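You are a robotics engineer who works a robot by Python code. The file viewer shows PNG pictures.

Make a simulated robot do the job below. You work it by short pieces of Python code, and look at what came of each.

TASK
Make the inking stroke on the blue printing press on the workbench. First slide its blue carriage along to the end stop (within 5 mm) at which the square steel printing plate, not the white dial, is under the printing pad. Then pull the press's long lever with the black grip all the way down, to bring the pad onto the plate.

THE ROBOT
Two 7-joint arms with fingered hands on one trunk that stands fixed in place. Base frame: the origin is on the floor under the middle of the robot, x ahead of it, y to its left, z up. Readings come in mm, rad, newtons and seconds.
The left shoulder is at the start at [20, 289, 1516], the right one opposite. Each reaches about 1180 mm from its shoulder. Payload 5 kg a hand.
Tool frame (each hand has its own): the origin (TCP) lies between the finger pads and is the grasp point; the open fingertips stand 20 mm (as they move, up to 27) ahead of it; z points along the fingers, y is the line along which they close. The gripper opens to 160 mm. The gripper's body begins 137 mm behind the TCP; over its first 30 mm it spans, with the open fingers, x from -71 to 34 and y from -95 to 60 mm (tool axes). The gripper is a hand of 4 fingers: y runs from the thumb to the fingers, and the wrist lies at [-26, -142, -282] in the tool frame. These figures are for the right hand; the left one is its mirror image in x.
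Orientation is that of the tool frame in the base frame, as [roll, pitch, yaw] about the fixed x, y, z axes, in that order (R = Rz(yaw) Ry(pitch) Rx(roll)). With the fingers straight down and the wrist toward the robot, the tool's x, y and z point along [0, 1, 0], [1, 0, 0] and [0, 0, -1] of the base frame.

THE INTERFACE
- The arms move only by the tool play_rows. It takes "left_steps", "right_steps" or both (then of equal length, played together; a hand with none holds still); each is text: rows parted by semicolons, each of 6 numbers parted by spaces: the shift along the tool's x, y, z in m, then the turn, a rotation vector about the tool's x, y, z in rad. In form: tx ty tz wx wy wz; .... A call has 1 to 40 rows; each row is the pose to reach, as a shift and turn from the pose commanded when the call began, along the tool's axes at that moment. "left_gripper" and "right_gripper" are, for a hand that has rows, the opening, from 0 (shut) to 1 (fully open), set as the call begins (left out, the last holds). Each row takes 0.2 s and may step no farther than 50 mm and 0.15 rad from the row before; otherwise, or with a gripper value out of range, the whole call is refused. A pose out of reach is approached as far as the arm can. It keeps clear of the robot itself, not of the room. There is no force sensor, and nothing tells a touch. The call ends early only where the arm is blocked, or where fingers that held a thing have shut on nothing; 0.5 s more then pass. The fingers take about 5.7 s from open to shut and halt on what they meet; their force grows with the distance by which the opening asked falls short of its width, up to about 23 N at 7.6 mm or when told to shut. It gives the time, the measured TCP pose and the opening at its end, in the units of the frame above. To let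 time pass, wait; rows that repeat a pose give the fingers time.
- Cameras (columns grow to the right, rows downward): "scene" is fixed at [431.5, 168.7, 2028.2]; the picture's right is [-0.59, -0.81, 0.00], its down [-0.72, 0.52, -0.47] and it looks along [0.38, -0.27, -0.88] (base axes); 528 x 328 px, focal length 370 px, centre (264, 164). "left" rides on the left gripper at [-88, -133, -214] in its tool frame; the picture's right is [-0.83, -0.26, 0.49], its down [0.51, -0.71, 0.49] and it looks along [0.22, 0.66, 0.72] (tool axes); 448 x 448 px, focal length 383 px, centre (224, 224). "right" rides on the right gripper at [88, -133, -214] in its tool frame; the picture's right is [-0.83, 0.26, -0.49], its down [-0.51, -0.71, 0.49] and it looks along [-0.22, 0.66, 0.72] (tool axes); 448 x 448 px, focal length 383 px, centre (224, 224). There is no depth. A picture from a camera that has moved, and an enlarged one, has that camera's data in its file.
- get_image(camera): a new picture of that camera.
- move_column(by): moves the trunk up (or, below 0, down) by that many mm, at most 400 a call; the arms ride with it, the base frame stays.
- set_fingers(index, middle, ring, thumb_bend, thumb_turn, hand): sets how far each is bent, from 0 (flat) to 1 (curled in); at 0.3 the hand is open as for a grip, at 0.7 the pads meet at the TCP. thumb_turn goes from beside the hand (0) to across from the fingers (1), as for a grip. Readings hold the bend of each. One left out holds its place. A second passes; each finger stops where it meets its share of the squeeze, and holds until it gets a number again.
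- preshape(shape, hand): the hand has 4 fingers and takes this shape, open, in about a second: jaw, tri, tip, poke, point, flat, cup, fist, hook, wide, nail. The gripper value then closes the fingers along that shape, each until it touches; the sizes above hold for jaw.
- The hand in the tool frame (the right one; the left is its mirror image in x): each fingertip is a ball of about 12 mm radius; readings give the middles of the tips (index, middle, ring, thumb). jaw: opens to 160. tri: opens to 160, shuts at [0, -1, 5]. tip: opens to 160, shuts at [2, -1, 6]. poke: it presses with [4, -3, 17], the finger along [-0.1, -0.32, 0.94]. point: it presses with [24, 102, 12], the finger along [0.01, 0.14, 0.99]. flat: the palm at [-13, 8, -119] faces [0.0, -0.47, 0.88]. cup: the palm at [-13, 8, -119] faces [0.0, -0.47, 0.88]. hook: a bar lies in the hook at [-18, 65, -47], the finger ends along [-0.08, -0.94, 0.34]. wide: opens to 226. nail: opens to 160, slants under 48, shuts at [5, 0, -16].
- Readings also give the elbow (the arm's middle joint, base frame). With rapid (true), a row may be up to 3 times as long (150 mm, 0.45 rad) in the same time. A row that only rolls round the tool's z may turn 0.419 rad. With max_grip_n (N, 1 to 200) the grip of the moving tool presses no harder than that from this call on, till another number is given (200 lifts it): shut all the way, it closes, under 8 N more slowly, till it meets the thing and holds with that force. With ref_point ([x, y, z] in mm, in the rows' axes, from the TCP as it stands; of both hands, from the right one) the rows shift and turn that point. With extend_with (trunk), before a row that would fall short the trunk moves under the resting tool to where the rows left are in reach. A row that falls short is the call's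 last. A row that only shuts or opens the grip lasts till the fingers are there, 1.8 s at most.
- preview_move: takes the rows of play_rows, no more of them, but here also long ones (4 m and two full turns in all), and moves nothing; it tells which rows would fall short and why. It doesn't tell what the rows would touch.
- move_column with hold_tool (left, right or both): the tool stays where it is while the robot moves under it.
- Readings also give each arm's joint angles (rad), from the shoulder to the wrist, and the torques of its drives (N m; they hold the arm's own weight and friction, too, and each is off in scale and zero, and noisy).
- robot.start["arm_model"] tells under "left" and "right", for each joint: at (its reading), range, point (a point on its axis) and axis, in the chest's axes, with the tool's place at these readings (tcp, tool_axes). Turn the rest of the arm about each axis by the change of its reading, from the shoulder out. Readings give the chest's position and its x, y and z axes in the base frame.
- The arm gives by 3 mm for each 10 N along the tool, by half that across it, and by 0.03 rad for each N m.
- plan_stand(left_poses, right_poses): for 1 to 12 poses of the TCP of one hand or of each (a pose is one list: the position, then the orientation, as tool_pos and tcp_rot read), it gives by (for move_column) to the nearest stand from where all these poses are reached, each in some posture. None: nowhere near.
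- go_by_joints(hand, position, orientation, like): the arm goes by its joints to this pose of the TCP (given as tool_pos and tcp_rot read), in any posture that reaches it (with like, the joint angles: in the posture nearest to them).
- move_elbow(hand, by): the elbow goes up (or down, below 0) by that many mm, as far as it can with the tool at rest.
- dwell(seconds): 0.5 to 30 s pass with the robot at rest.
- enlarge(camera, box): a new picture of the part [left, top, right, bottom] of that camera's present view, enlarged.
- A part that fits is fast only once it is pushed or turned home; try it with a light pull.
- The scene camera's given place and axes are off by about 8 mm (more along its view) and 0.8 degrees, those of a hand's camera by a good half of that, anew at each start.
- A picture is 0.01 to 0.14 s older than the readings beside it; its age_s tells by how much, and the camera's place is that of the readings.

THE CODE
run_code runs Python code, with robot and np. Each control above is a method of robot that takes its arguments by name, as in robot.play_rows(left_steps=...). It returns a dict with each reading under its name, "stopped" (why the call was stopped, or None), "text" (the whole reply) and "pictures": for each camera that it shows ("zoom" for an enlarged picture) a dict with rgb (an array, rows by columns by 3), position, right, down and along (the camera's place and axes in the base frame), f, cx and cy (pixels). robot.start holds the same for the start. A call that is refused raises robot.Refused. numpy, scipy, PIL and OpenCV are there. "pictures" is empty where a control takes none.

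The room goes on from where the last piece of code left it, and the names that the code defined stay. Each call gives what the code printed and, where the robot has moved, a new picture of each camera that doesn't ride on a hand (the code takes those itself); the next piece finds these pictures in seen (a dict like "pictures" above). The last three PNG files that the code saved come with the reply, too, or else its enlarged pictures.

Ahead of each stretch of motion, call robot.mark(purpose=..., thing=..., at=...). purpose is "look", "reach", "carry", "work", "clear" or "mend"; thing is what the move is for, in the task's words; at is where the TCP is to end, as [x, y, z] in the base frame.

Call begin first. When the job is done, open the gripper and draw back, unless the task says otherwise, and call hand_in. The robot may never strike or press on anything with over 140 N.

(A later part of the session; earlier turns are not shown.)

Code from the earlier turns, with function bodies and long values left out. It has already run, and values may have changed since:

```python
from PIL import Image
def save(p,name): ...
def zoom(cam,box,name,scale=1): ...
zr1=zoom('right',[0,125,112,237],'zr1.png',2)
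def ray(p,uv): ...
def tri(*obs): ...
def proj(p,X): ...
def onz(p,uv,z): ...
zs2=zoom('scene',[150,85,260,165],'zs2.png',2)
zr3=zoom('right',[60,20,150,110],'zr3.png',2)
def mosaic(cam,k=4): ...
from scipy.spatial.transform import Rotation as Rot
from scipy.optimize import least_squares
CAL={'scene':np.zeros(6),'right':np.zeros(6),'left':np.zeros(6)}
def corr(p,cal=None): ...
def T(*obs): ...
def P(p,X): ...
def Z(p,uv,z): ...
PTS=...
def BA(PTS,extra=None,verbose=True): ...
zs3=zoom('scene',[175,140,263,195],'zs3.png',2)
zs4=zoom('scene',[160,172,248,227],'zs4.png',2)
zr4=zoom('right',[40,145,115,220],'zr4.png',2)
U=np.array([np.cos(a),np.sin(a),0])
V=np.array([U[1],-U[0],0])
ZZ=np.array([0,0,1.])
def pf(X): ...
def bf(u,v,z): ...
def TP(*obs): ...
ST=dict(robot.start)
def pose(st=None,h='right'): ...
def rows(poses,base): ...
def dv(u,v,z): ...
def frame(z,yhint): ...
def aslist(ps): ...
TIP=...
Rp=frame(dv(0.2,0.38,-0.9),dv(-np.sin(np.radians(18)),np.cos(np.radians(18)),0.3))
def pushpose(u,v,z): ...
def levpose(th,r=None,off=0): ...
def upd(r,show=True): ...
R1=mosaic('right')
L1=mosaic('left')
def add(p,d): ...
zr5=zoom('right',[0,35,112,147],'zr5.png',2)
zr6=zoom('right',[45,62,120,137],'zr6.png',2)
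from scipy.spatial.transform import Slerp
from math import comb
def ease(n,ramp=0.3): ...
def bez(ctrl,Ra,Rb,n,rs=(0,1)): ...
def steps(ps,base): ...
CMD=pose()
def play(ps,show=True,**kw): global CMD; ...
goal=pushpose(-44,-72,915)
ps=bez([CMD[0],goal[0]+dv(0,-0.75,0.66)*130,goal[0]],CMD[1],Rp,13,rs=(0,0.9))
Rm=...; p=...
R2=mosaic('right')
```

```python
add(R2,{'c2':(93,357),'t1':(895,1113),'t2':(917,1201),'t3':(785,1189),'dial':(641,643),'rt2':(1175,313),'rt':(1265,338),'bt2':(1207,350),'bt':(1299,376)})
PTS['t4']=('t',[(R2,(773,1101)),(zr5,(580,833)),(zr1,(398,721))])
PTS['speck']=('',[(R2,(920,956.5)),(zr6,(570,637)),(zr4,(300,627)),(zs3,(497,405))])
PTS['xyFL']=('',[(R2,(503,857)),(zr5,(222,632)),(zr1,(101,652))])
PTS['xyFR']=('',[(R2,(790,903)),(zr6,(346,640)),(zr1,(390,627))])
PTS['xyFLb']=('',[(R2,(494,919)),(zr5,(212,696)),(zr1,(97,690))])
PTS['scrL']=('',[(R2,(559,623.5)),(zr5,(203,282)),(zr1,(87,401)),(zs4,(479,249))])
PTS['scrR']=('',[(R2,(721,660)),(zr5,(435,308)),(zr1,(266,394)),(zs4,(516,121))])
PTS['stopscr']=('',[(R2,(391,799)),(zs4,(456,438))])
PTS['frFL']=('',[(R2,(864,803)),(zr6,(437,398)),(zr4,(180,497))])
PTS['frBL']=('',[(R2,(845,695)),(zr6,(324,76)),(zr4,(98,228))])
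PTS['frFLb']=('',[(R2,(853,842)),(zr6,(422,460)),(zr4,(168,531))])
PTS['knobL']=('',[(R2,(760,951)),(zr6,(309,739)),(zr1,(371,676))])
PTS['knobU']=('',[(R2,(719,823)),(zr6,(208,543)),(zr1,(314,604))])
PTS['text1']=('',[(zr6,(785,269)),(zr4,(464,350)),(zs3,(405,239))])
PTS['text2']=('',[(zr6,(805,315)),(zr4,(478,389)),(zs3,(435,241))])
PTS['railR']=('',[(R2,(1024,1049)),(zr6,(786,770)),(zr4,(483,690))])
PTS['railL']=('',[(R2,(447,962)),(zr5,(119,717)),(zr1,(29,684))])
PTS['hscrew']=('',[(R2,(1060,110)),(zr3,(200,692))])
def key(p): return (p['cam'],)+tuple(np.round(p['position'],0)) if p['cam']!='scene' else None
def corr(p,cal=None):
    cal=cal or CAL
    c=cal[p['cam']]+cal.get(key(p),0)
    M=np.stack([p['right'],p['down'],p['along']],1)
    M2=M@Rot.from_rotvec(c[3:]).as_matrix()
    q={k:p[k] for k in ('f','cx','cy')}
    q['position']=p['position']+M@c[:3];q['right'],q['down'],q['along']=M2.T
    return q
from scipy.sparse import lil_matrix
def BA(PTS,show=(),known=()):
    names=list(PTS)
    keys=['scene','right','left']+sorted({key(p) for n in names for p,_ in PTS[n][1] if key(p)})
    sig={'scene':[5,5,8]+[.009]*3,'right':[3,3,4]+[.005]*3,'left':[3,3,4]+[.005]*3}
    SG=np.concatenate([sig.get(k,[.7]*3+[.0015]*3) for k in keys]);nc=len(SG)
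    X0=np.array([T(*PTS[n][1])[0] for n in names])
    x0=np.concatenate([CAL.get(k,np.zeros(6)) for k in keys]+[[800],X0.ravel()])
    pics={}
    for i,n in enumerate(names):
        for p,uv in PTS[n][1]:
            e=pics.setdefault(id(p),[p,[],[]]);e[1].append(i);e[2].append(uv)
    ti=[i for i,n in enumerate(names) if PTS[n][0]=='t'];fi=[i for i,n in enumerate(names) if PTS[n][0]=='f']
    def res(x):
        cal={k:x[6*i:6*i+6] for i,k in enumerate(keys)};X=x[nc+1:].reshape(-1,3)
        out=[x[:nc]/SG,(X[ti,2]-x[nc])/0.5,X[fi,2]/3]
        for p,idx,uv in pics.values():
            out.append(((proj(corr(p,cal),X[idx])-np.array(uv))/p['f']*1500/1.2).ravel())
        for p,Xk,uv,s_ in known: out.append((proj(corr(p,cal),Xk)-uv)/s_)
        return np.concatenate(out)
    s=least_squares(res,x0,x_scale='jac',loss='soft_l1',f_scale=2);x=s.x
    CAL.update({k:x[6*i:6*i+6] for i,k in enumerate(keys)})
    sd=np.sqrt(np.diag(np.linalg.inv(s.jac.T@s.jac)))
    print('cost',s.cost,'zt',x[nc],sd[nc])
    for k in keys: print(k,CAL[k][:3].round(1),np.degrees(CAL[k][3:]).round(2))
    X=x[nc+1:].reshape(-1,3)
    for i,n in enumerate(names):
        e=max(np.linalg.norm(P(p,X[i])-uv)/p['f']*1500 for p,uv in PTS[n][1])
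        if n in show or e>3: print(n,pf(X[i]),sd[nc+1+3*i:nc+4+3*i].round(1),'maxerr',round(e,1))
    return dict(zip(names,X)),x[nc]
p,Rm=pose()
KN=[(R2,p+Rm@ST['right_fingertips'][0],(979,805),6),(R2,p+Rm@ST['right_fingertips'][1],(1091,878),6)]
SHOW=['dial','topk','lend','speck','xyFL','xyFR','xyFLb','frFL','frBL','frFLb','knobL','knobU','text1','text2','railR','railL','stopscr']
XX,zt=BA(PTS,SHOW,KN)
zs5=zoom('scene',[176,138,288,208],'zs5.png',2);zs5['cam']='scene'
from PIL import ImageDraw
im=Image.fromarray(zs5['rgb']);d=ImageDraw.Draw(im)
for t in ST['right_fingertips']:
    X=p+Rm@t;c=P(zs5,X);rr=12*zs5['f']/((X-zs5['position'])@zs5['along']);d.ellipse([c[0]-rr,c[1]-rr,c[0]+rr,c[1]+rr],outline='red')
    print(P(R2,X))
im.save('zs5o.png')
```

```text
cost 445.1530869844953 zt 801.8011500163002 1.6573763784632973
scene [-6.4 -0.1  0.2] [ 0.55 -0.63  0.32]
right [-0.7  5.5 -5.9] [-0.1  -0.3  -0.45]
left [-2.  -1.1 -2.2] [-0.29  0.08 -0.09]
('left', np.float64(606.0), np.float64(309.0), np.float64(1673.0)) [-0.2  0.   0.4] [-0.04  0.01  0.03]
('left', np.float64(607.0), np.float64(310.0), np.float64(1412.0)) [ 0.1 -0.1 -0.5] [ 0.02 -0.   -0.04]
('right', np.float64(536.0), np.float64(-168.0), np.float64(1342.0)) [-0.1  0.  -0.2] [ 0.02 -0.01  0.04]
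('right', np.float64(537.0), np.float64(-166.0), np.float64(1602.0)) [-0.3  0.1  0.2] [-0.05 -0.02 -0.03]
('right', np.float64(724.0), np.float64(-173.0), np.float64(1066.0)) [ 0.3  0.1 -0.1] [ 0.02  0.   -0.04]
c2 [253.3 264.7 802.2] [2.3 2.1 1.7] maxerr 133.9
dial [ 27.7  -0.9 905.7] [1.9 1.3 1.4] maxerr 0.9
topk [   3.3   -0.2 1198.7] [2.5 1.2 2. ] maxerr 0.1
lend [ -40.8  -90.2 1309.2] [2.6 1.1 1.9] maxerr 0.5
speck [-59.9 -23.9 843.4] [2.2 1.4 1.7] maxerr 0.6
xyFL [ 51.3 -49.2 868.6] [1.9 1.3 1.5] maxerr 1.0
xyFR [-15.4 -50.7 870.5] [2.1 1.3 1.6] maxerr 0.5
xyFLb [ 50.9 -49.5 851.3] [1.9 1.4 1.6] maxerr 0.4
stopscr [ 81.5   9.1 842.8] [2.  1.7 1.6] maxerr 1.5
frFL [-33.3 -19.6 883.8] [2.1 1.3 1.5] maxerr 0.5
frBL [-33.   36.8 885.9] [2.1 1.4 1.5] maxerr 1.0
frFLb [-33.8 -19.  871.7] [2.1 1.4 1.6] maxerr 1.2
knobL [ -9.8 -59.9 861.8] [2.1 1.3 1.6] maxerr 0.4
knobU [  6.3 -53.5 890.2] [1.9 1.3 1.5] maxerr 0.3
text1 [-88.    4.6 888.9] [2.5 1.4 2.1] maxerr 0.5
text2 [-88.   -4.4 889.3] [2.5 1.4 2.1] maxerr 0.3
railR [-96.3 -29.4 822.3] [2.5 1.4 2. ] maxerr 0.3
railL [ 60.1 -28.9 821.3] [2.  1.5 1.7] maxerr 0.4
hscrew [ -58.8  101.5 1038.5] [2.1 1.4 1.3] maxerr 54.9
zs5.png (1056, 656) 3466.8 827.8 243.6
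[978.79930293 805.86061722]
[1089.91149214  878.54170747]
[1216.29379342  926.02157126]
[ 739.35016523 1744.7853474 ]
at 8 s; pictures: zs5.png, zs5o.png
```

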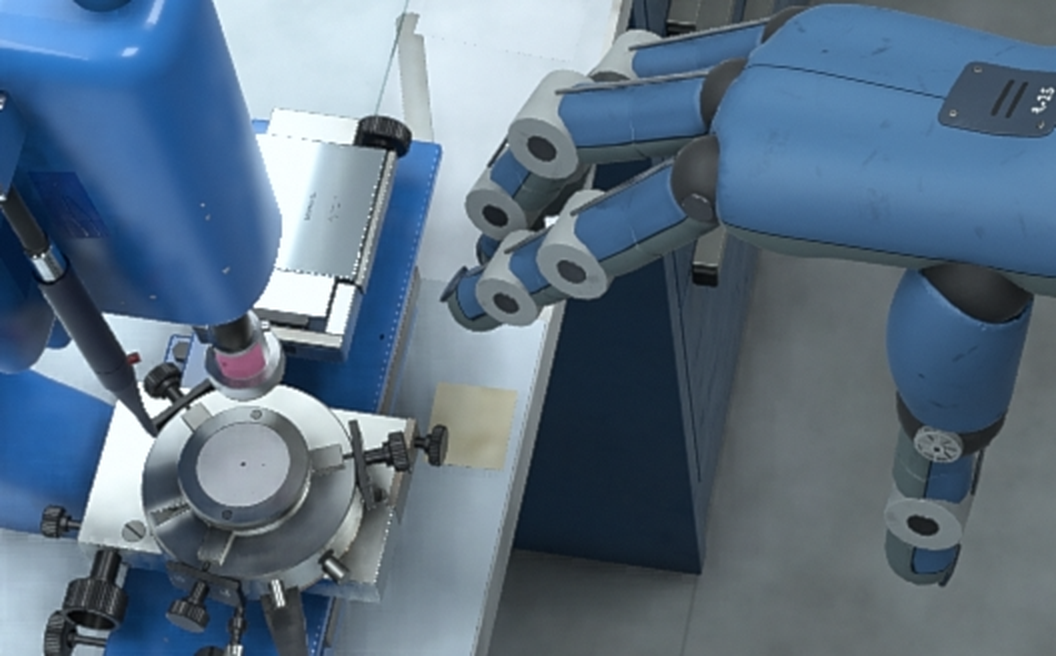

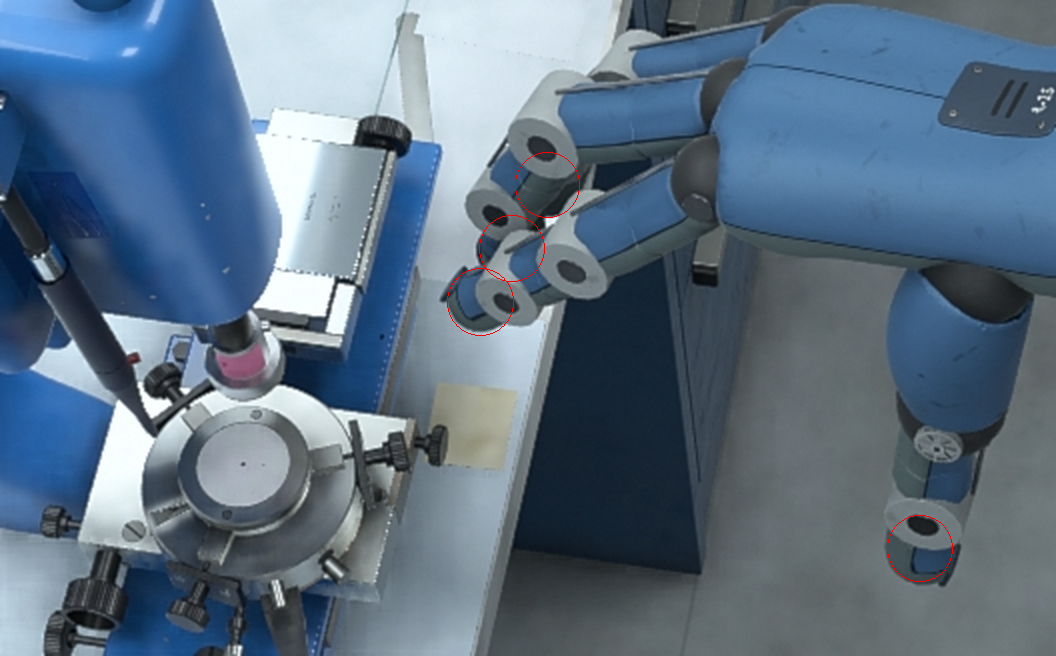

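```python
del PTS['hscrew']
PTS['c2']=('t',[o for o in PTS['c2'][1] if o[0] is not R2]);add(R2,{'c1':(93,357)})
KN+=[(zs5,p+Rm@ST['right_fingertips'][0],(479,299),3),(zs5,p+Rm@ST['right_fingertips'][3],(920,551),3)]
XX,zt=BA(PTS,SHOW,KN)
print('pad tip',TP((R2,(760,617)),(zr5,(478,262))))
print('pad flange',TP((R2,(773,541)),(zr5,(493,170)),(zs3,(323,435))))
for uv in [(330,873),(1062,990)]: print('car front edge',pf(Z(R2,uv,XX['speck'][2])))
for uv in [(0,1107),(985,1224)]: print('bench edge',pf(Z(R2,uv,zt)))
print('air pen tip',TP((R2,(606,342)),(R1,(109,101)),(zs3,(208,528))))
print('head bottom',TP((R2,(880,195)),(R1,(305,70))))
```

```text
cost 44.43263195095468 zt 801.4296551195888 1.375118148846422
scene [-3.4 -0.5  0.5] [ 0.54 -0.76  0.31]
right [-0.7  6.4 -3.9] [-0.01 -0.35 -0.28]
left [-0.9 -0.8 -3.6] [-0.29 -0.01 -0.11]
('left', np.float64(606.0), np.float64(309.0), np.float64(1673.0)) [-0.1  0.   0.2] [-0.04  0.01  0.02]
('left', np.float64(607.0), np.float64(310.0), np.float64(1412.0)) [ 0.  -0.  -0.3] [ 0.02 -0.01 -0.03]
('right', np.float64(536.0), np.float64(-168.0), np.float64(1342.0)) [-0.3 -0.2 -0.3] [ 0.01 -0.03  0.02]
('right', np.float64(537.0), np.float64(-166.0), np.float64(1602.0)) [-0.1  0.5  0.3] [-0.08 -0.04 -0.06]
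('right', np.float64(724.0), np.float64(-173.0), np.float64(1066.0)) [ 0.4 -0.1 -0.1] [0.06 0.04 0.01]
dial [ 27.2  -0.5 905.6] [1.1 0.8 1.2] maxerr 0.3
topk [   2.6   -0.6 1198.3] [1.8 0.9 1.8] maxerr 0.4
lend [ -41.6  -90.8 1308.4] [1.9 0.9 1.6] maxerr 0.3
speck [-59.9 -23.5 843.4] [1.4 0.8 1.4] maxerr 0.3
xyFL [ 50.8 -48.6 868.7] [1.2 0.9 1.3] maxerr 0.8
xyFR [-15.6 -50.1 870.3] [1.4 0.9 1.4] maxerr 0.4
xyFLb [ 50.5 -48.9 851.5] [1.2 0.9 1.4] maxerr 0.5
stopscr [ 80.9   9.2 843.5] [1.3 1.1 1.4] maxerr 0.6
frFL [-33.6 -19.  883.5] [1.4 0.9 1.3] maxerr 0.4
frBL [-33.5  37.4 885.7] [1.5 0.9 1.3] maxerr 0.9
frFLb [-34.1 -18.4 871.4] [1.4 0.9 1.4] maxerr 1.0
knobL [-10.  -59.3 861.7] [1.4 0.9 1.4] maxerr 0.4
knobU [  5.9 -52.9 889.9] [1.2 0.8 1.3] maxerr 0.3
text1 [-88.1   4.7 889. ] [1.8 0.9 1.9] maxerr 0.6
text2 [-88.1  -4.3 889.4] [1.8 0.9 1.9] maxerr 0.2
railR [-96.3 -28.7 822.1] [1.8 0.9 1.8] maxerr 0.7
railL [ 59.7 -28.3 821.7] [1.3 1.  1.5] maxerr 0.6
pad tip (array([  1.3,  -1.8, 919.2]), [0.5, 0.5])
pad flange (array([  2. ,  -0.6, 938.7]), [0.3, 0.3, 0.2])
car front edge [ 89.5 -29.1 843.4]
car front edge [-99.8 -28.4 843.4]
bench edge [146.3 -77.1 801.4]
bench edge [-82.4 -77.1 801.4]
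air pen tip (array([ 47.9,  14.1, 970.1]), [0.0, 0.1, 0.1])
head bottom (array([   2.3,  -21.4, 1020.2]), [0.9, 0.9])
at 8 s; pictures: none, as the robot has not moved
```

```python
goal=pushpose(-33,-39.5,860)
robot.mark(purpose='reach',thing='blue carriage',at=[float(x) for x in goal[0]])
ps=bez([CMD[0],pushpose(-40,-44,872)[0],goal[0]],Rp,Rp,6)
play(ps)
zr7=zoom('right',[60,70,300,310],'zr7.png',2);zr7['cam']='right'
zs6=zoom('scene',[160,160,272,230],'zs6.png',2);zs6['cam']='scene'
def torq(n=10):
    return np.mean([robot.get_image(camera='right').get('right_joint torques',[np.nan]*7) for i in range(n)],0).round(2)
print(robot.get_image(camera='right').keys())
```

```text
max step (np.float64(13.643618411928836), 1.5925429540984824e-16)
stopped None t 9.3
  right_tool_pos [926.6, -69.4, 834.4]
  right_tcp_rot [2.806, -0.3, 2.132]
  right_grip_width 159.7
  right_fingertips [[11.7, 90.3, 4.8], [-18.7, 91.5, 6.3], [-48.1, 93.3, -0.6], [-0.1, -93.4, 3.3]]
  right_joint angles [1.527, 0.414, 1.066, 1.035, -0.295, -0.178, -0.768]
  right_joint torques [54.98, 0.4, 24.41, -7.32, 0.94, 2.37, -0.26]
  right_elbow [441.0, -444.8, 1218.3]
  chest position [10.5, 0.9, 1256.7]
 err (press frame) [ 0.1 -1.1  1.6] rot [-0.0019 -0.0003  0.0006]
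 tips [[-32.7, -40.9, 861.9], [-61.1, -45.6, 852.0], [-90.5, -52.8, 850.1], [11.6, -209.2, 802.0]]
zr7.png (896, 896) 1428.6 612.2 575.0
zs6.png (1056, 656) 3466.8 977.8 37.4
dict_keys(['stopped', 'text', 'taken', 'pictures'])
at 9 s; pictures: scene, zr7.png, zs6.png
```

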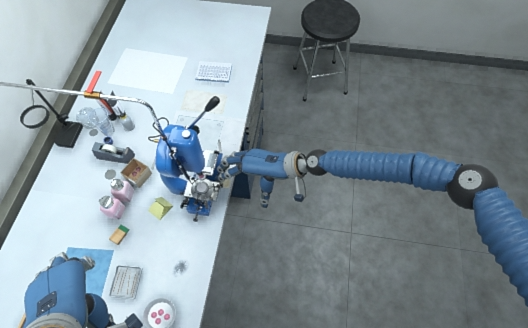

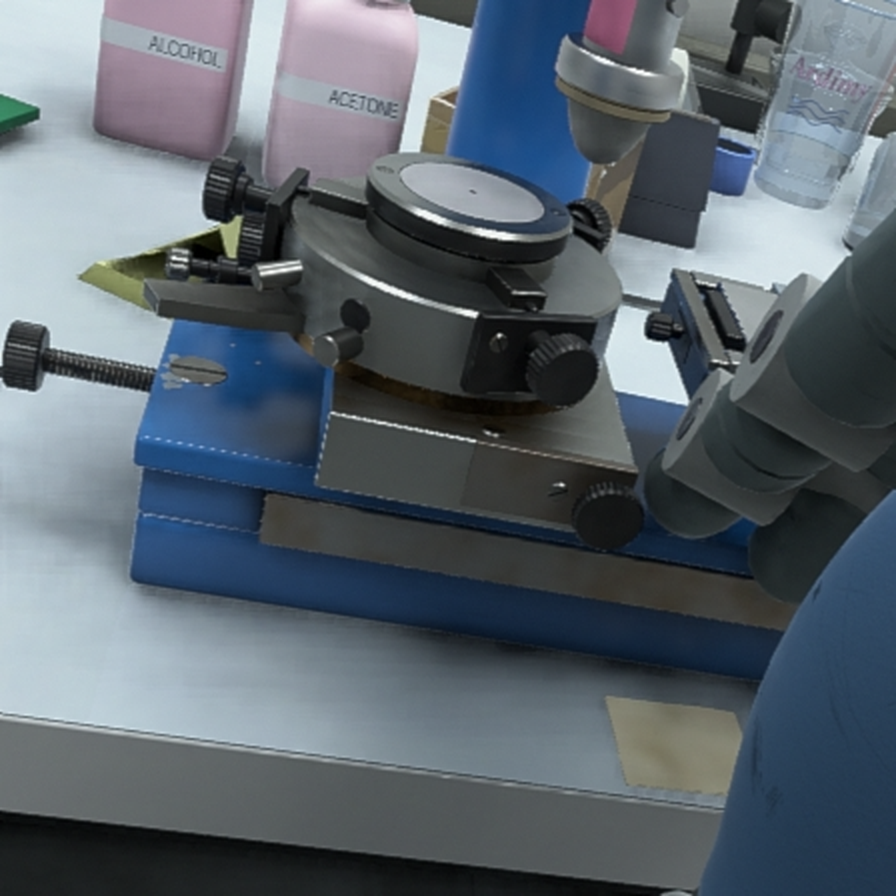

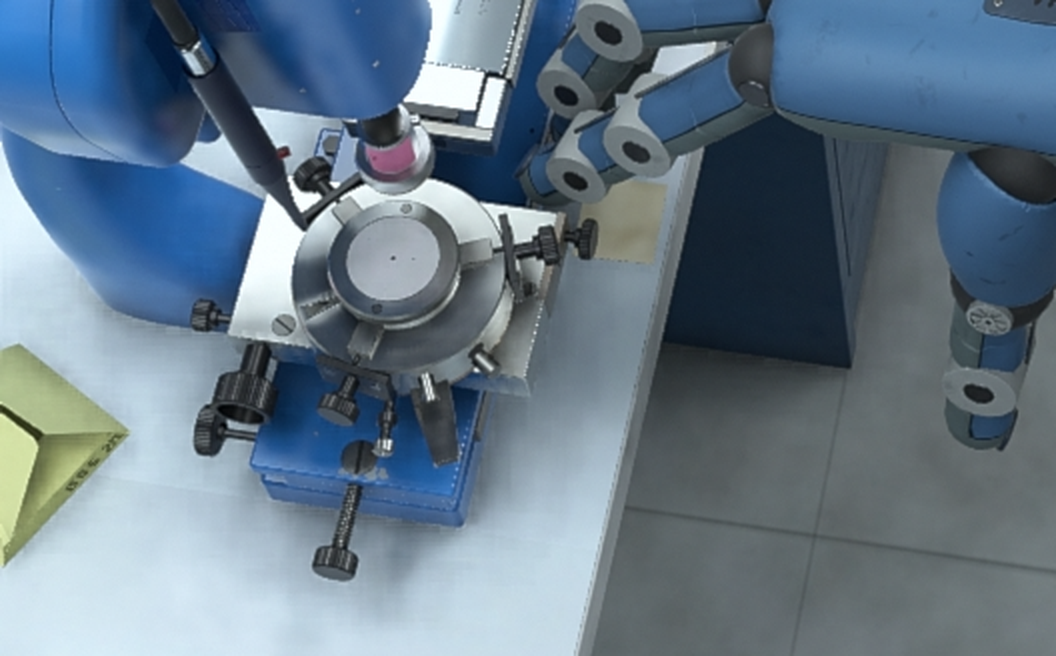

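```python
robot.mark(purpose='work',thing='blue carriage',at=[float(x) for x in pushpose(65,-39.5,860)[0]])
goal=pushpose(58,-39.5,860)
play(bez([CMD[0],goal[0]],Rp,Rp,12))
zr8=zoom('right',[60,70,400,410],'zr8.png',2);zr8['cam']='right'
zs7=zoom('scene',[130,160,274,250],'zs7.png',2);zs7['cam']='scene'
```

```text
max step (np.float64(9.6577134474376), 0.0)
stopped None t 12.2
  right_tool_pos [863.3, -5.6, 834.1]
  right_tcp_rot [2.801, -0.299, 2.131]
  right_grip_width 157.7
  right_fingertips [[11.4, 91.8, 5.1], [-18.7, 91.5, 6.3], [-48.1, 93.3, -0.6], [-0.1, -93.4, 3.3]]
  right_joint angles [1.634, 0.393, 0.92, 1.306, -0.248, 0.066, -0.682]
  right_joint torques [50.78, -1.92, 27.35, -7.32, 0.09, 2.12, -0.44]
  right_elbow [443.3, -430.7, 1262.1]
  chest position [10.2, 1.1, 1256.6]
 err (press frame) [-1.  -0.9  1.3] rot [-0.0071 -0.0016  0.0012]
 tips [[56.3, -39.5, 862.2], [28.6, -45.6, 852.1], [-0.7, -52.9, 850.3], [101.6, -208.8, 801.3]]
zr8.png (896, 896) 1008.4 432.2 405.8
zs7.png (1056, 656) 2696.4 980.0 29.2
at 12 s; pictures: scene, zr8.png, zs7.png
```

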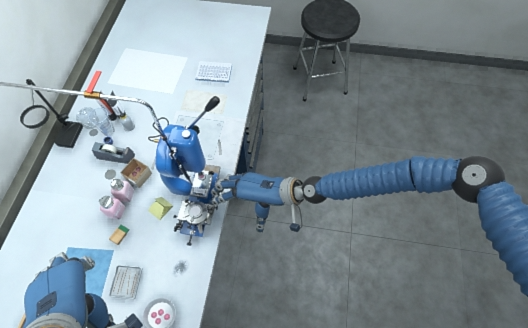

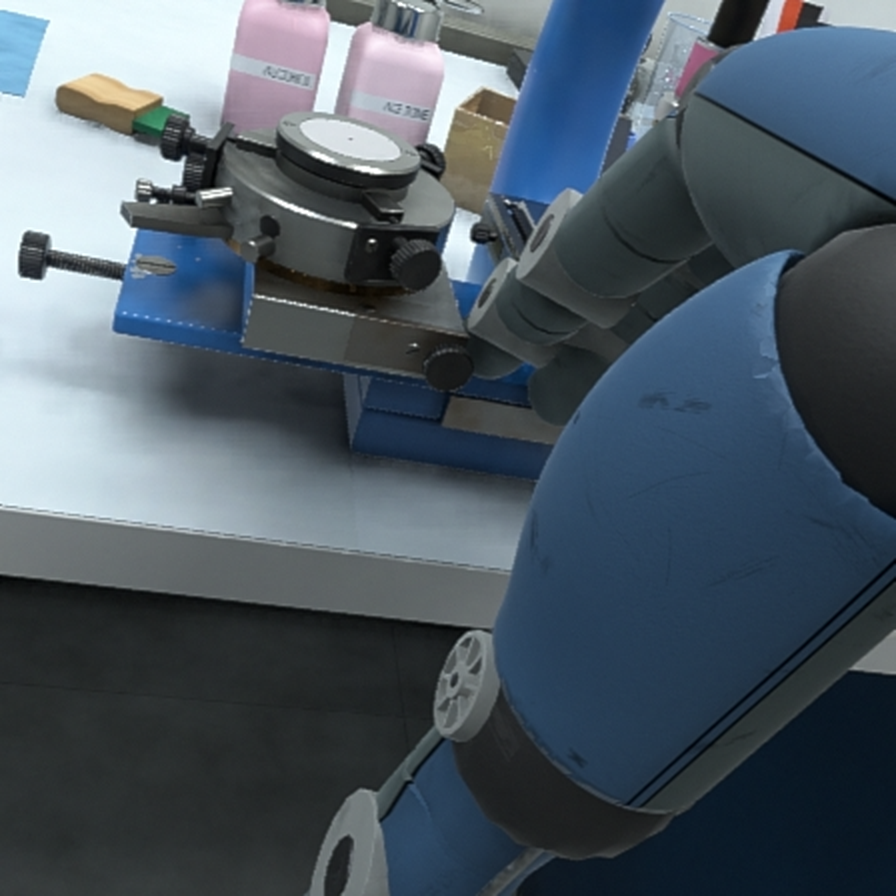

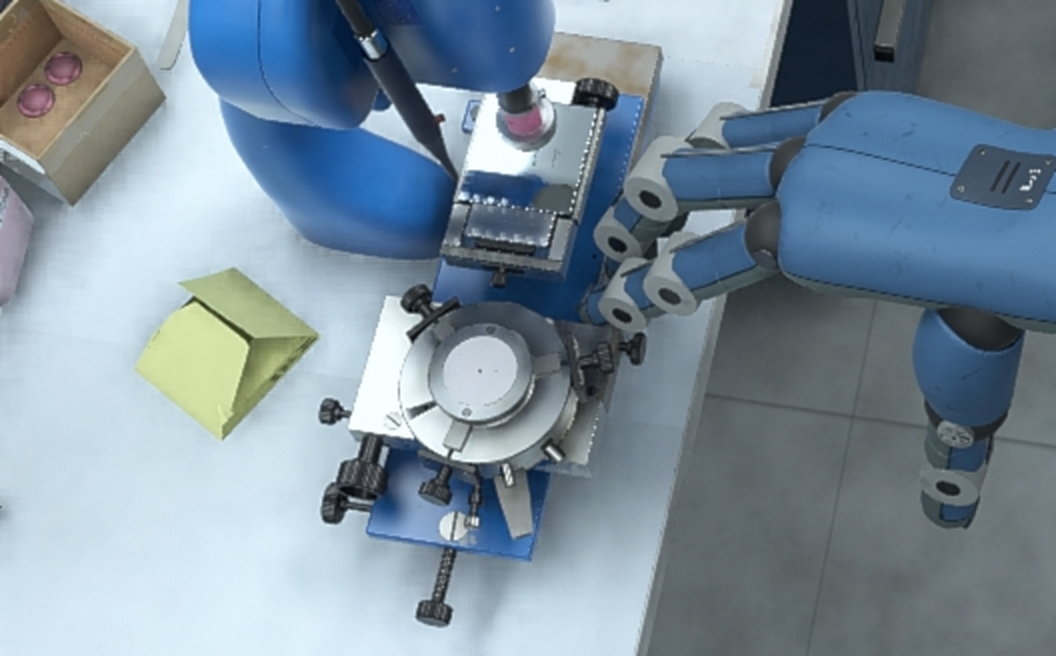

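```python
import cv2
print('dial now',pf(Z(zs7,(480,371),XX['dial'][2])),'was',pf(XX['dial']))
def track(pa,pb,uv,h=45,s=80):
    a=cv2.cvtColor(pa['rgb'],cv2.COLOR_RGB2GRAY);b=cv2.cvtColor(pb['rgb'],cv2.COLOR_RGB2GRAY)
    x,y=map(int,uv);t=a[y-h:y+h,x-h:x+h];x0=max(0,x-h-s);y0=max(0,y-h-s)
    m=cv2.matchTemplate(b[y0:y+h+s,x0:x+h+s],t,cv2.TM_CCOEFF_NORMED);_,q,_,(i,j)=cv2.minMaxLoc(m)
    sub=lambda l,c,r:0.5*(l-r)/(l-2*c+r)
    di=sub(*m[j,i-1:i+2]) if 0<i<m.shape[1]-1 else 0;dj=sub(*m[j-1:j+2,i]) if 0<j<m.shape[0]-1 else 0
    return np.array([x0+i+h+di+uv[0]-x,y0+j+h+dj+uv[1]-y]),round(q,3)
goal=pushpose(67,-39.5,860)
play(bez([CMD[0],goal[0]],Rp,Rp,4))
zs8=zoom('scene',[130,160,274,250],'zs8.png',2);zs8['cam']='scene'
uv,q=track(zs7,zs8,(480,371));print(uv,q,'dial now',pf(Z(zs8,uv,XX['dial'][2])))
print('body',track(zs7,zs8,(372,50),40))
zr9=zoom('right',[60,70,400,410],'zr9.png',2);zr9['cam']='right'
```

```text
dial now [111.   -0.8 905.6] was [ 27.2  -0.5 905.6]
max step (np.float64(2.797182925235119), 0.0)
stopped None t 13.6
  right_tool_pos [856.9, 0.5, 834.6]
  right_tcp_rot [2.809, -0.301, 2.122]
  right_grip_width 156.8
  right_fingertips [[10.9, 92.7, 4.5], [-18.7, 91.5, 6.3], [-48.1, 93.3, -0.6], [-0.1, -93.4, 3.3]]
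  right_joint angles [1.649, 0.382, 0.897, 1.328, -0.234, 0.093, -0.672]
  right_joint torques [50.34, -2.87, 27.84, -5.57, -0.11, 1.65, -0.41]
  right_elbow [442.7, -431.8, 1267.4]
  chest position [10.6, 1.1, 1256.6]
 err (press frame) [-1.1 -1.2  1.8] rot [-0.0018 -0.0025  0.01  ]
 tips [[63.6, -39.2, 862.7], [36.8, -46.0, 851.9], [7.6, -53.5, 850.0], [111.1, -209.1, 802.5]]
zs8.png (1056, 656) 2696.4 980.0 29.2
[476.9455  383.48438] 0.97 dial now [117.   -0.9 905.6]
body (array([371.99585 ,  50.009666], dtype=float32), 0.999)
zr9.png (896, 896) 1008.4 432.2 405.8
at 14 s; pictures: scene, zs8.png, zr9.png
```

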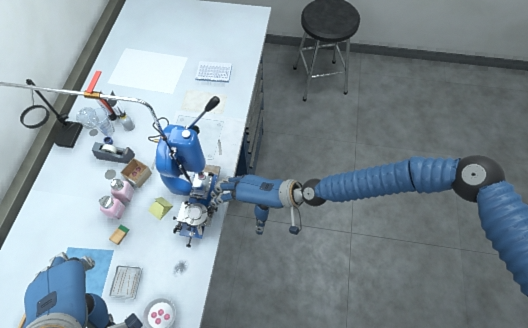

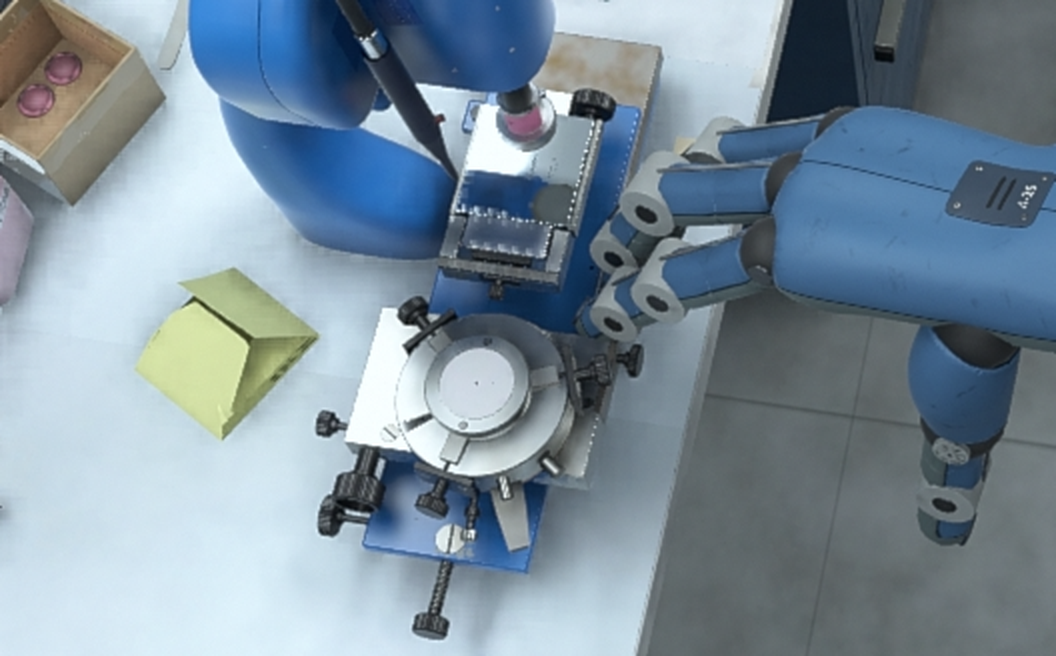

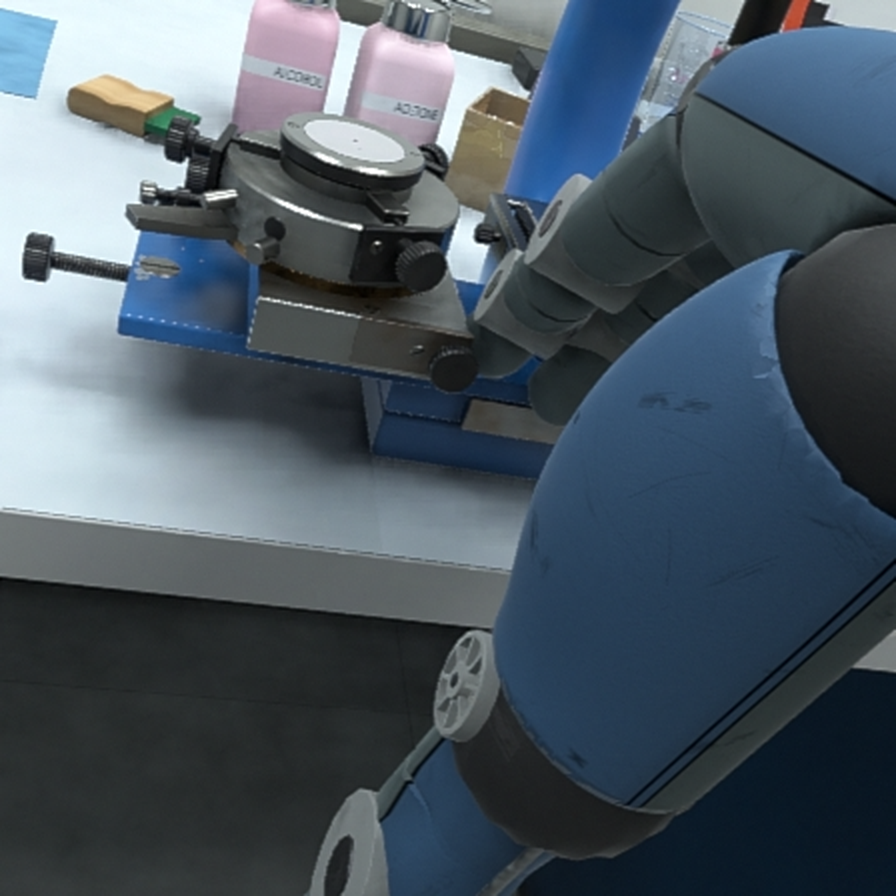

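```python
print('root',TP((zr3,(222,570)),(zs2,(393,362))),'base',TP((zr3,(515,375)),(zs2,(540,203))),'end',pf(XX['lend']))
def plane(p,a,b):
    q=corr(p);o,d1=ray(q,a);_,d2=ray(q,b);n=np.cross(d1,d2);n/=np.linalg.norm(n);return n,n@o
n1,c1=plane(zr3,(240,561),(727,240));n2,c2=plane(zs2,(399,356),(629,113))
d=np.cross(n1,n2);d/=np.linalg.norm(d);d*=np.sign(d[2]);print('dir',d@U,d@V,d[2],np.degrees(np.arctan2(-d@V,d[2])))
for n in (n1,n2):
    d=np.cross(n,U);d/=np.linalg.norm(d);d*=np.sign(d[2]);print(np.degrees(np.arctan2(-d@V,d[2])))
nh,ch=plane(zr3,(181,578),(268,585))
s=(ch-nh@XX['lend'])/(nh@d);print('len',s,'pivot',pf(XX['lend']+s*d))
zs9=zoom('scene',[160,88,248,143],'zs9.png',2);zs9['cam']='scene'
for pic,nm in ((zs9,'o1.png'),(zr3,'o2.png')):
    im=Image.fromarray(pic['rgb']);dr=ImageDraw.Draw(im)
    w=np.cross(d,U)
    for ss,rad in ((0,8),(10,14),(20,14),(35,13),(50,11.5),(65,10),(120,5),(180,5)):
        pts=[tuple(P(pic,XX['lend']-ss*d+rad*(np.cos(t)*U+np.sin(t)*w))) for t in np.linspace(0,6.284,40)];dr.line(pts,fill='red')
    for uu in (-10,0,8):
        pts=[tuple(P(pic,XX['lend']+s*d+uu*U+12*(np.cos(t)*V+np.sin(t)*ZZ))) for t in np.linspace(0,6.284,40)];dr.line(pts,fill='yellow')
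    im.save(nm)
```

```text
root (array([ -40.7,   12.8, 1153.2]), [0.5, 0.5]) base (array([ -41.1,  -55.2, 1255.4]), [0.9, 0.9]) end [ -41.6  -90.8 1308.4]
dir -0.003920978368968265 -0.553341489344433 0.8329452695698049 33.5968490905819
33.74960185988652
33.50650154103952
len -189.98033194252153 pivot [ -41.6   14.1 1150. ]
zs9.png (1056, 656) 4412.4 1243.6 906.4
at 14 s; pictures: zs9.png, o1.png, o2.png
```

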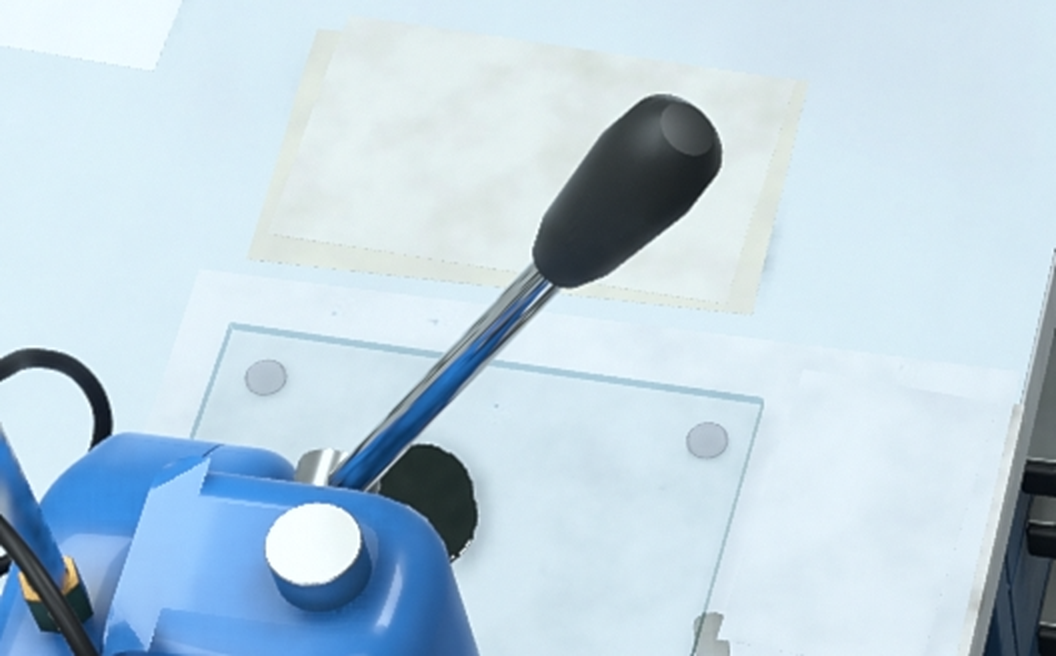

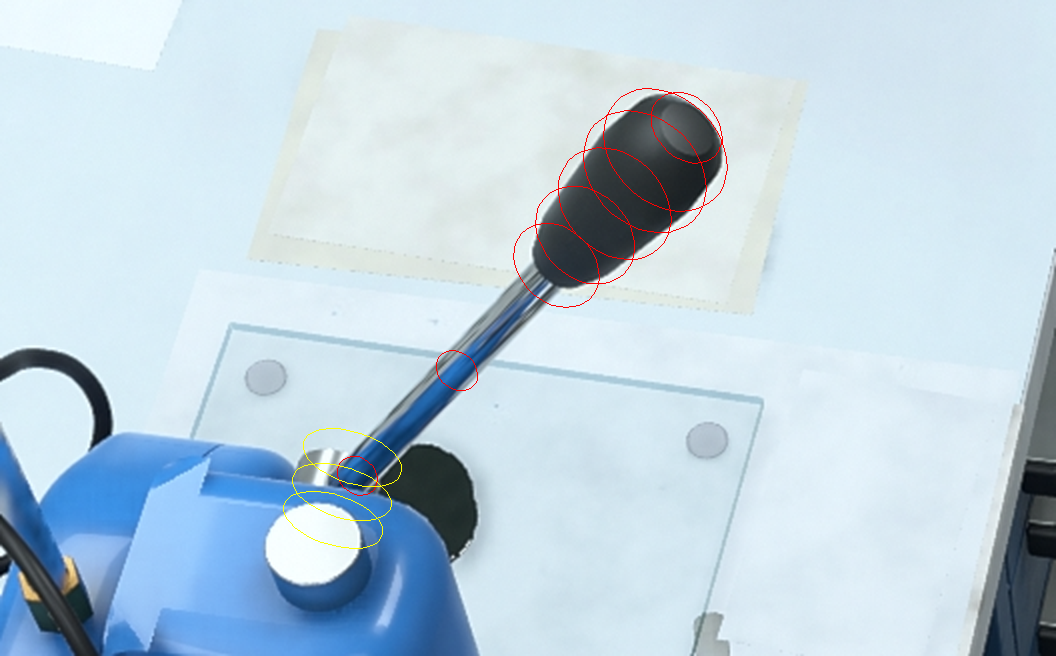

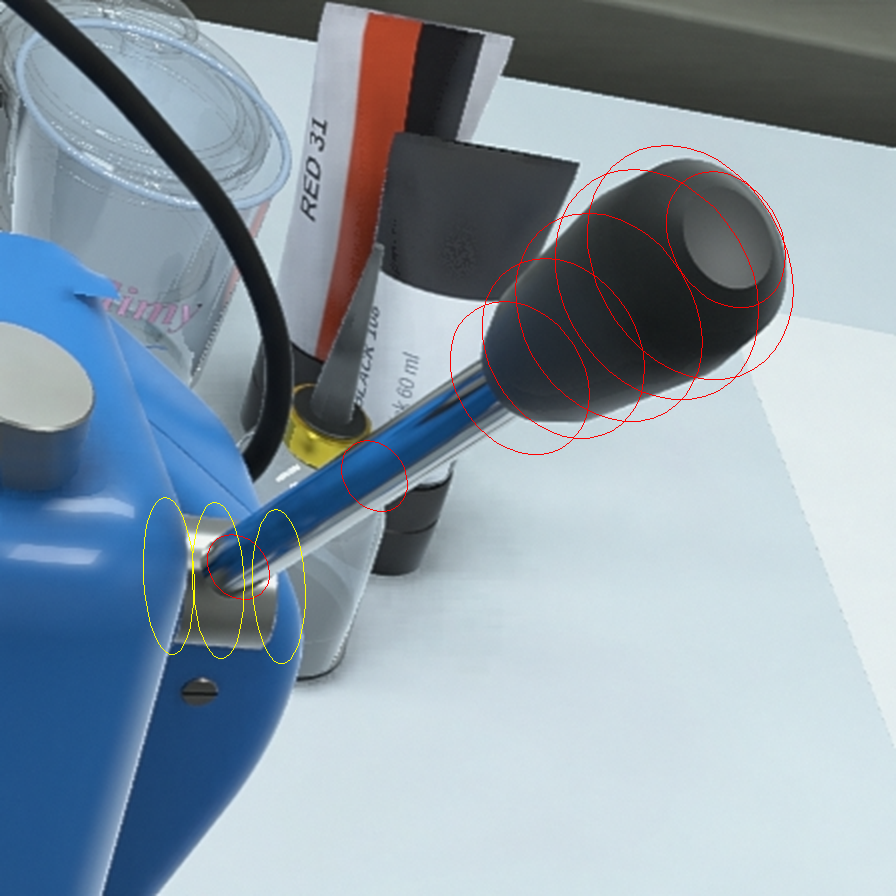

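```python
PIV=np.array([-41.3,18.8,1143.5]);TH0=33.6;RG=170
goal=pushpose(15,-115,960)
robot.mark(purpose='clear',thing='blue carriage',at=[float(x) for x in goal[0]])
play(bez([CMD[0],pushpose(42,-62,872)[0],goal[0]],Rp,Rp,6))
zr10=zoom('right',[20,80,320,380],'zr10.png',2);zr10['cam']='right'
zs10=zoom('scene',[130,160,274,250],'zs10.png',2);zs10['cam']='scene'
uv,q=track(zs7,zs10,(480,371));print(uv,q,'dial now',pf(Z(zs10,uv,XX['dial'][2])))
g=levpose(TH0)
ps=bez([CMD[0],bf(-30,-230,1130),bf(-41.3,-215,1285),bf(-41.3,-150,1295),g[0]],CMD[1],g[1],15,rs=(0,0.8))
print(steps(ps,CMD))
for p,Rm in ps: print(pf(p),[pf(p+Rm@t).tolist() for t in ([11,48,8],[-48,48,0],[0,-48,5])])
print(robot.preview_move(right_steps=rows(ps+[levpose(t) for t in range(40,141,10)],CMD))['text'])
```

```text
max step (np.float64(28.783730205908423), 0.0)
stopped None t 15.5
  right_tool_pos [839.3, -88.9, 934.8]
  right_tcp_rot [2.803, -0.3, 2.135]
  right_grip_width 157.6
  right_fingertips [[10.0, 92.7, 5.1], [-18.7, 91.5, 6.3], [-48.1, 93.3, -0.6], [-0.1, -93.4, 3.3]]
  right_joint angles [1.866, 0.565, 0.819, 1.508, -0.236, -0.002, -0.654]
  right_joint torques [48.96, -2.1, 26.89, -10.64, 0.33, 2.78, -0.28]
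  right_elbow [403.1, -507.0, 1347.0]
  chest position [10.1, 0.6, 1256.6]
 err (press frame) [-0.1 -1.2  2. ] rot [-0.004   0.0006 -0.0021]
 tips [[13.0, -114.6, 962.6], [-13.2, -121.2, 952.6], [-42.5, -128.3, 950.7], [59.2, -284.8, 902.2]]
zr10.png (896, 896) 1142.8 609.2 430.0
zs10.png (1056, 656) 2696.4 980.0 29.2
[476.68256 383.52496] 0.971 dial now [117.   -0.8 905.6]
(np.float64(38.37067934584334), 0.13444733688891006)
[  28.7 -201.7  939.1] [[24.9, -153.2, 950.2], [-31.3, -169.9, 939.5], [45.2, -242.7, 919.6]]
[  23.3 -204.2  957.3] [[16.2, -156.1, 968.4], [-38.6, -176.2, 956.3], [42.8, -244.0, 938.2]]
[  15.3 -207.5  985.4] [[3.3, -160.4, 996.3], [-48.8, -185.6, 982.3], [39.3, -245.2, 967.0]]
[   6.2 -210.8 1020.2] [[-11.8, -165.4, 1030.5], [-59.9, -196.5, 1014.2], [35.3, -245.2, 1002.8]]
[  -2.7 -212.9 1057.4] [[-26.8, -170.2, 1066.9], [-69.7, -207.1, 1048.4], [31.2, -243.3, 1041.4]]
[ -11.  -213.5 1094.9] [[-40.6, -174.3, 1103.3], [-77.7, -216.0, 1082.7], [27.2, -239.3, 1080.4]]
[ -18.5 -212.1 1132.5] [[-53.2, -176.9, 1139.5], [-83.7, -222.9, 1117.2], [23.3, -232.8, 1119.8]]
[ -25.2 -208.  1170. ] [[-64.3, -177.5, 1175.5], [-87.8, -226.8, 1151.7], [19.3, -223.2, 1159.3]]
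[ -31.1 -199.9 1207.1] [[-74.0, -174.6, 1210.7], [-89.9, -226.3, 1185.8], [15.4, -209.3, 1198.4]]
[ -36.  -185.6 1242.2] [[-81.8, -165.9, 1243.9], [-90.0, -219.0, 1218.3], [11.7, -189.0, 1235.8]]
[ -39.4 -161.6 1271.7] [[-87.4, -147.8, 1271.2], [-87.6, -201.4, 1245.2], [8.6, -159.0, 1267.5]]
[ -40.9 -129.6 1287.7] [[-88.9, -116.0, 1287.1], [-88.9, -169.6, 1261.1], [7.1, -126.8, 1283.5]]
[ -41.3 -100.6 1291.7] [[-89.3, -87.0, 1291.2], [-89.3, -140.5, 1265.2], [6.7, -97.8, 1287.6]]
[ -41.3  -81.4 1291.7] [[-89.3, -67.8, 1291.2], [-89.3, -121.4, 1265.2], [6.7, -78.6, 1287.6]]
[ -41.3  -74.7 1291.5] [[-89.3, -61.1, 1290.9], [-89.3, -114.7, 1264.9], [6.7, -71.9, 1287.3]]
right hand would fall short: row 26 (row 26: the arm is stretched; short by 13.0 mm and 0.07 rad; the last pose is in reach with the trunk moved by -100.0 mm; with extend_with the robot looks for a place from which the rows are in reach)
right fingertips at the last pose, as now bent (base frame): [[1025.0, -134.0, 1025.0], [1041.0, -118.0, 1008.0], [1055.0, -106.0, 984.0], [899.0, 1.0, 1017.0]]
at 16 s; pictures: scene, zr10.png, zs10.png
```

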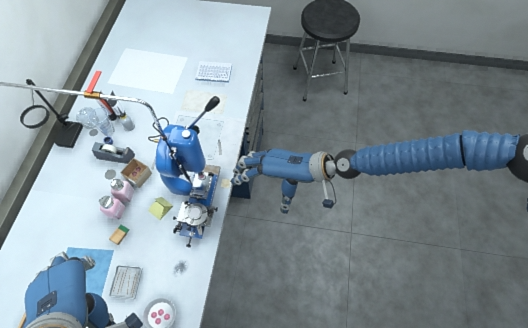

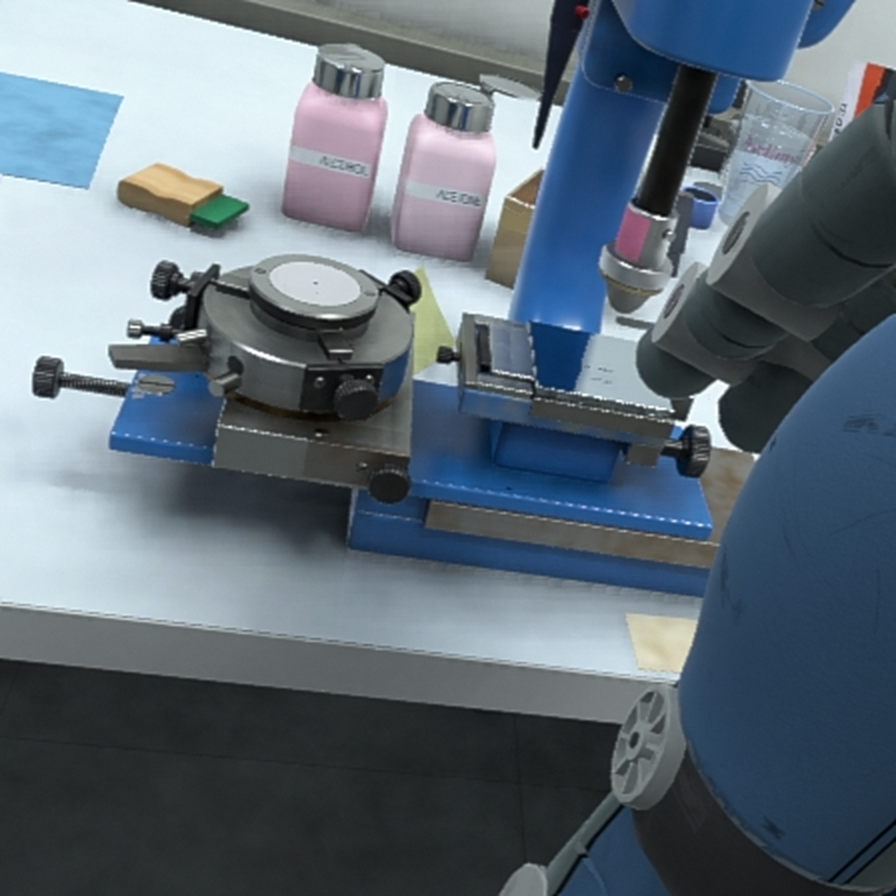

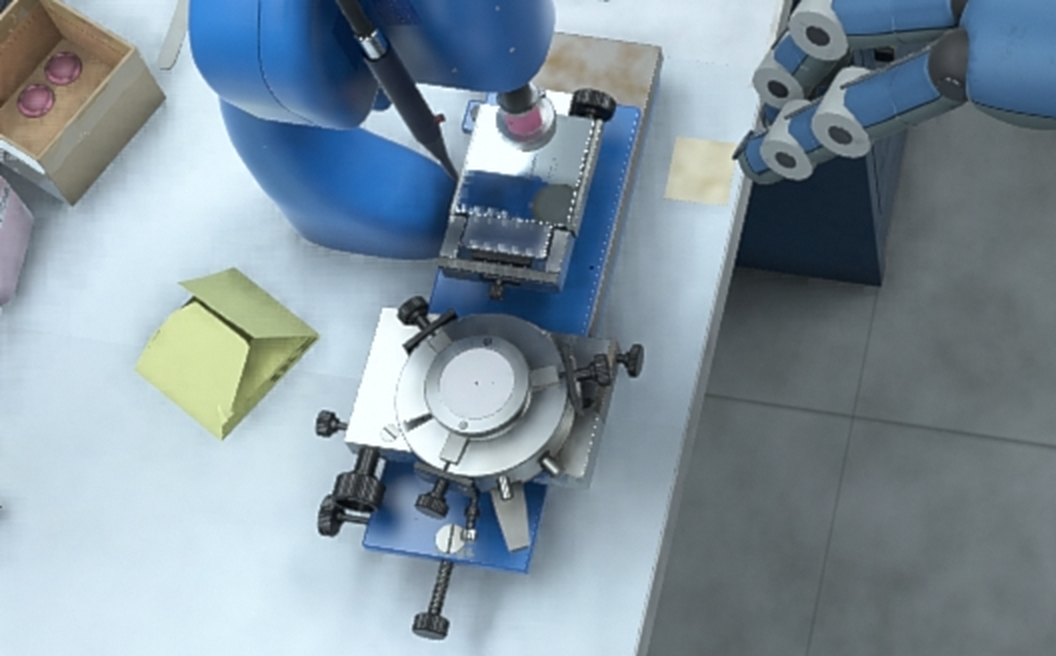

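```python
print('text',pf(Z(zr10,(601,369),889)),pf(Z(zr10,(603,381),889)),'pad axis at plate',P(zr10,bf(2,-0.5,889)),'pad tip',P(zr10,bf(2,-0.5,920)))
robot.mark(purpose='reach',thing='long lever with the black grip',at=[float(x) for x in g[0]])
play(ps,right_gripper=0.42)
R3=mosaic('right',2);save(R3,'R3.png')
zs11=zoom('scene',[130,70,322,190],'zs11.png',2);zs11['cam']='scene'
print('lend predicted',P(R3,XX['lend']),'topk',P(R3,XX['topk']))
```

```text
text [ -1.8   8.6 889. ] [ -1.5  -0.9 889. ] pad axis at plate [594.67709632 378.89101664] pad tip [616.20781883 312.1885516 ]
max step (np.float64(38.37067934584334), 0.13444733688891006)
stopped None t 20.0
  right_tool_pos [975.3, -51.3, 1293.9]
  right_tcp_rot [3.139, -0.587, 0.784]
  right_grip_width 67.0
  right_fingertips [[10.4, 46.0, 6.5], [-18.6, 46.4, 6.5], [-48.2, 47.4, -0.2], [-0.2, -46.4, 5.3]]
  right_joint angles [2.4, -0.403, -0.211, 0.976, 0.171, -0.63, 1.201]
  right_joint torques [49.14, 11.45, -11.66, -26.22, -0.5, 4.88, -0.45]
  right_elbow [325.3, -120.0, 1540.3]
  chest position [9.8, 2.7, 1254.7]
 err (press frame) [ 2.5 -4.4  2.4] rot [-0.0021  0.0006 -0.0007]
 tips [[-84.8, -66.9, 1294.3], [-85.2, -91.0, 1278.3], [-86.2, -119.4, 1267.5], [7.6, -76.3, 1289.3]]
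zs11.png (1056, 656) 2022.4 735.8 513.8
lend predicted [503.9627872  574.74257251] topk [274.33065843 767.71689792]
at 20 s; pictures: scene, R3.png, zs11.png
```

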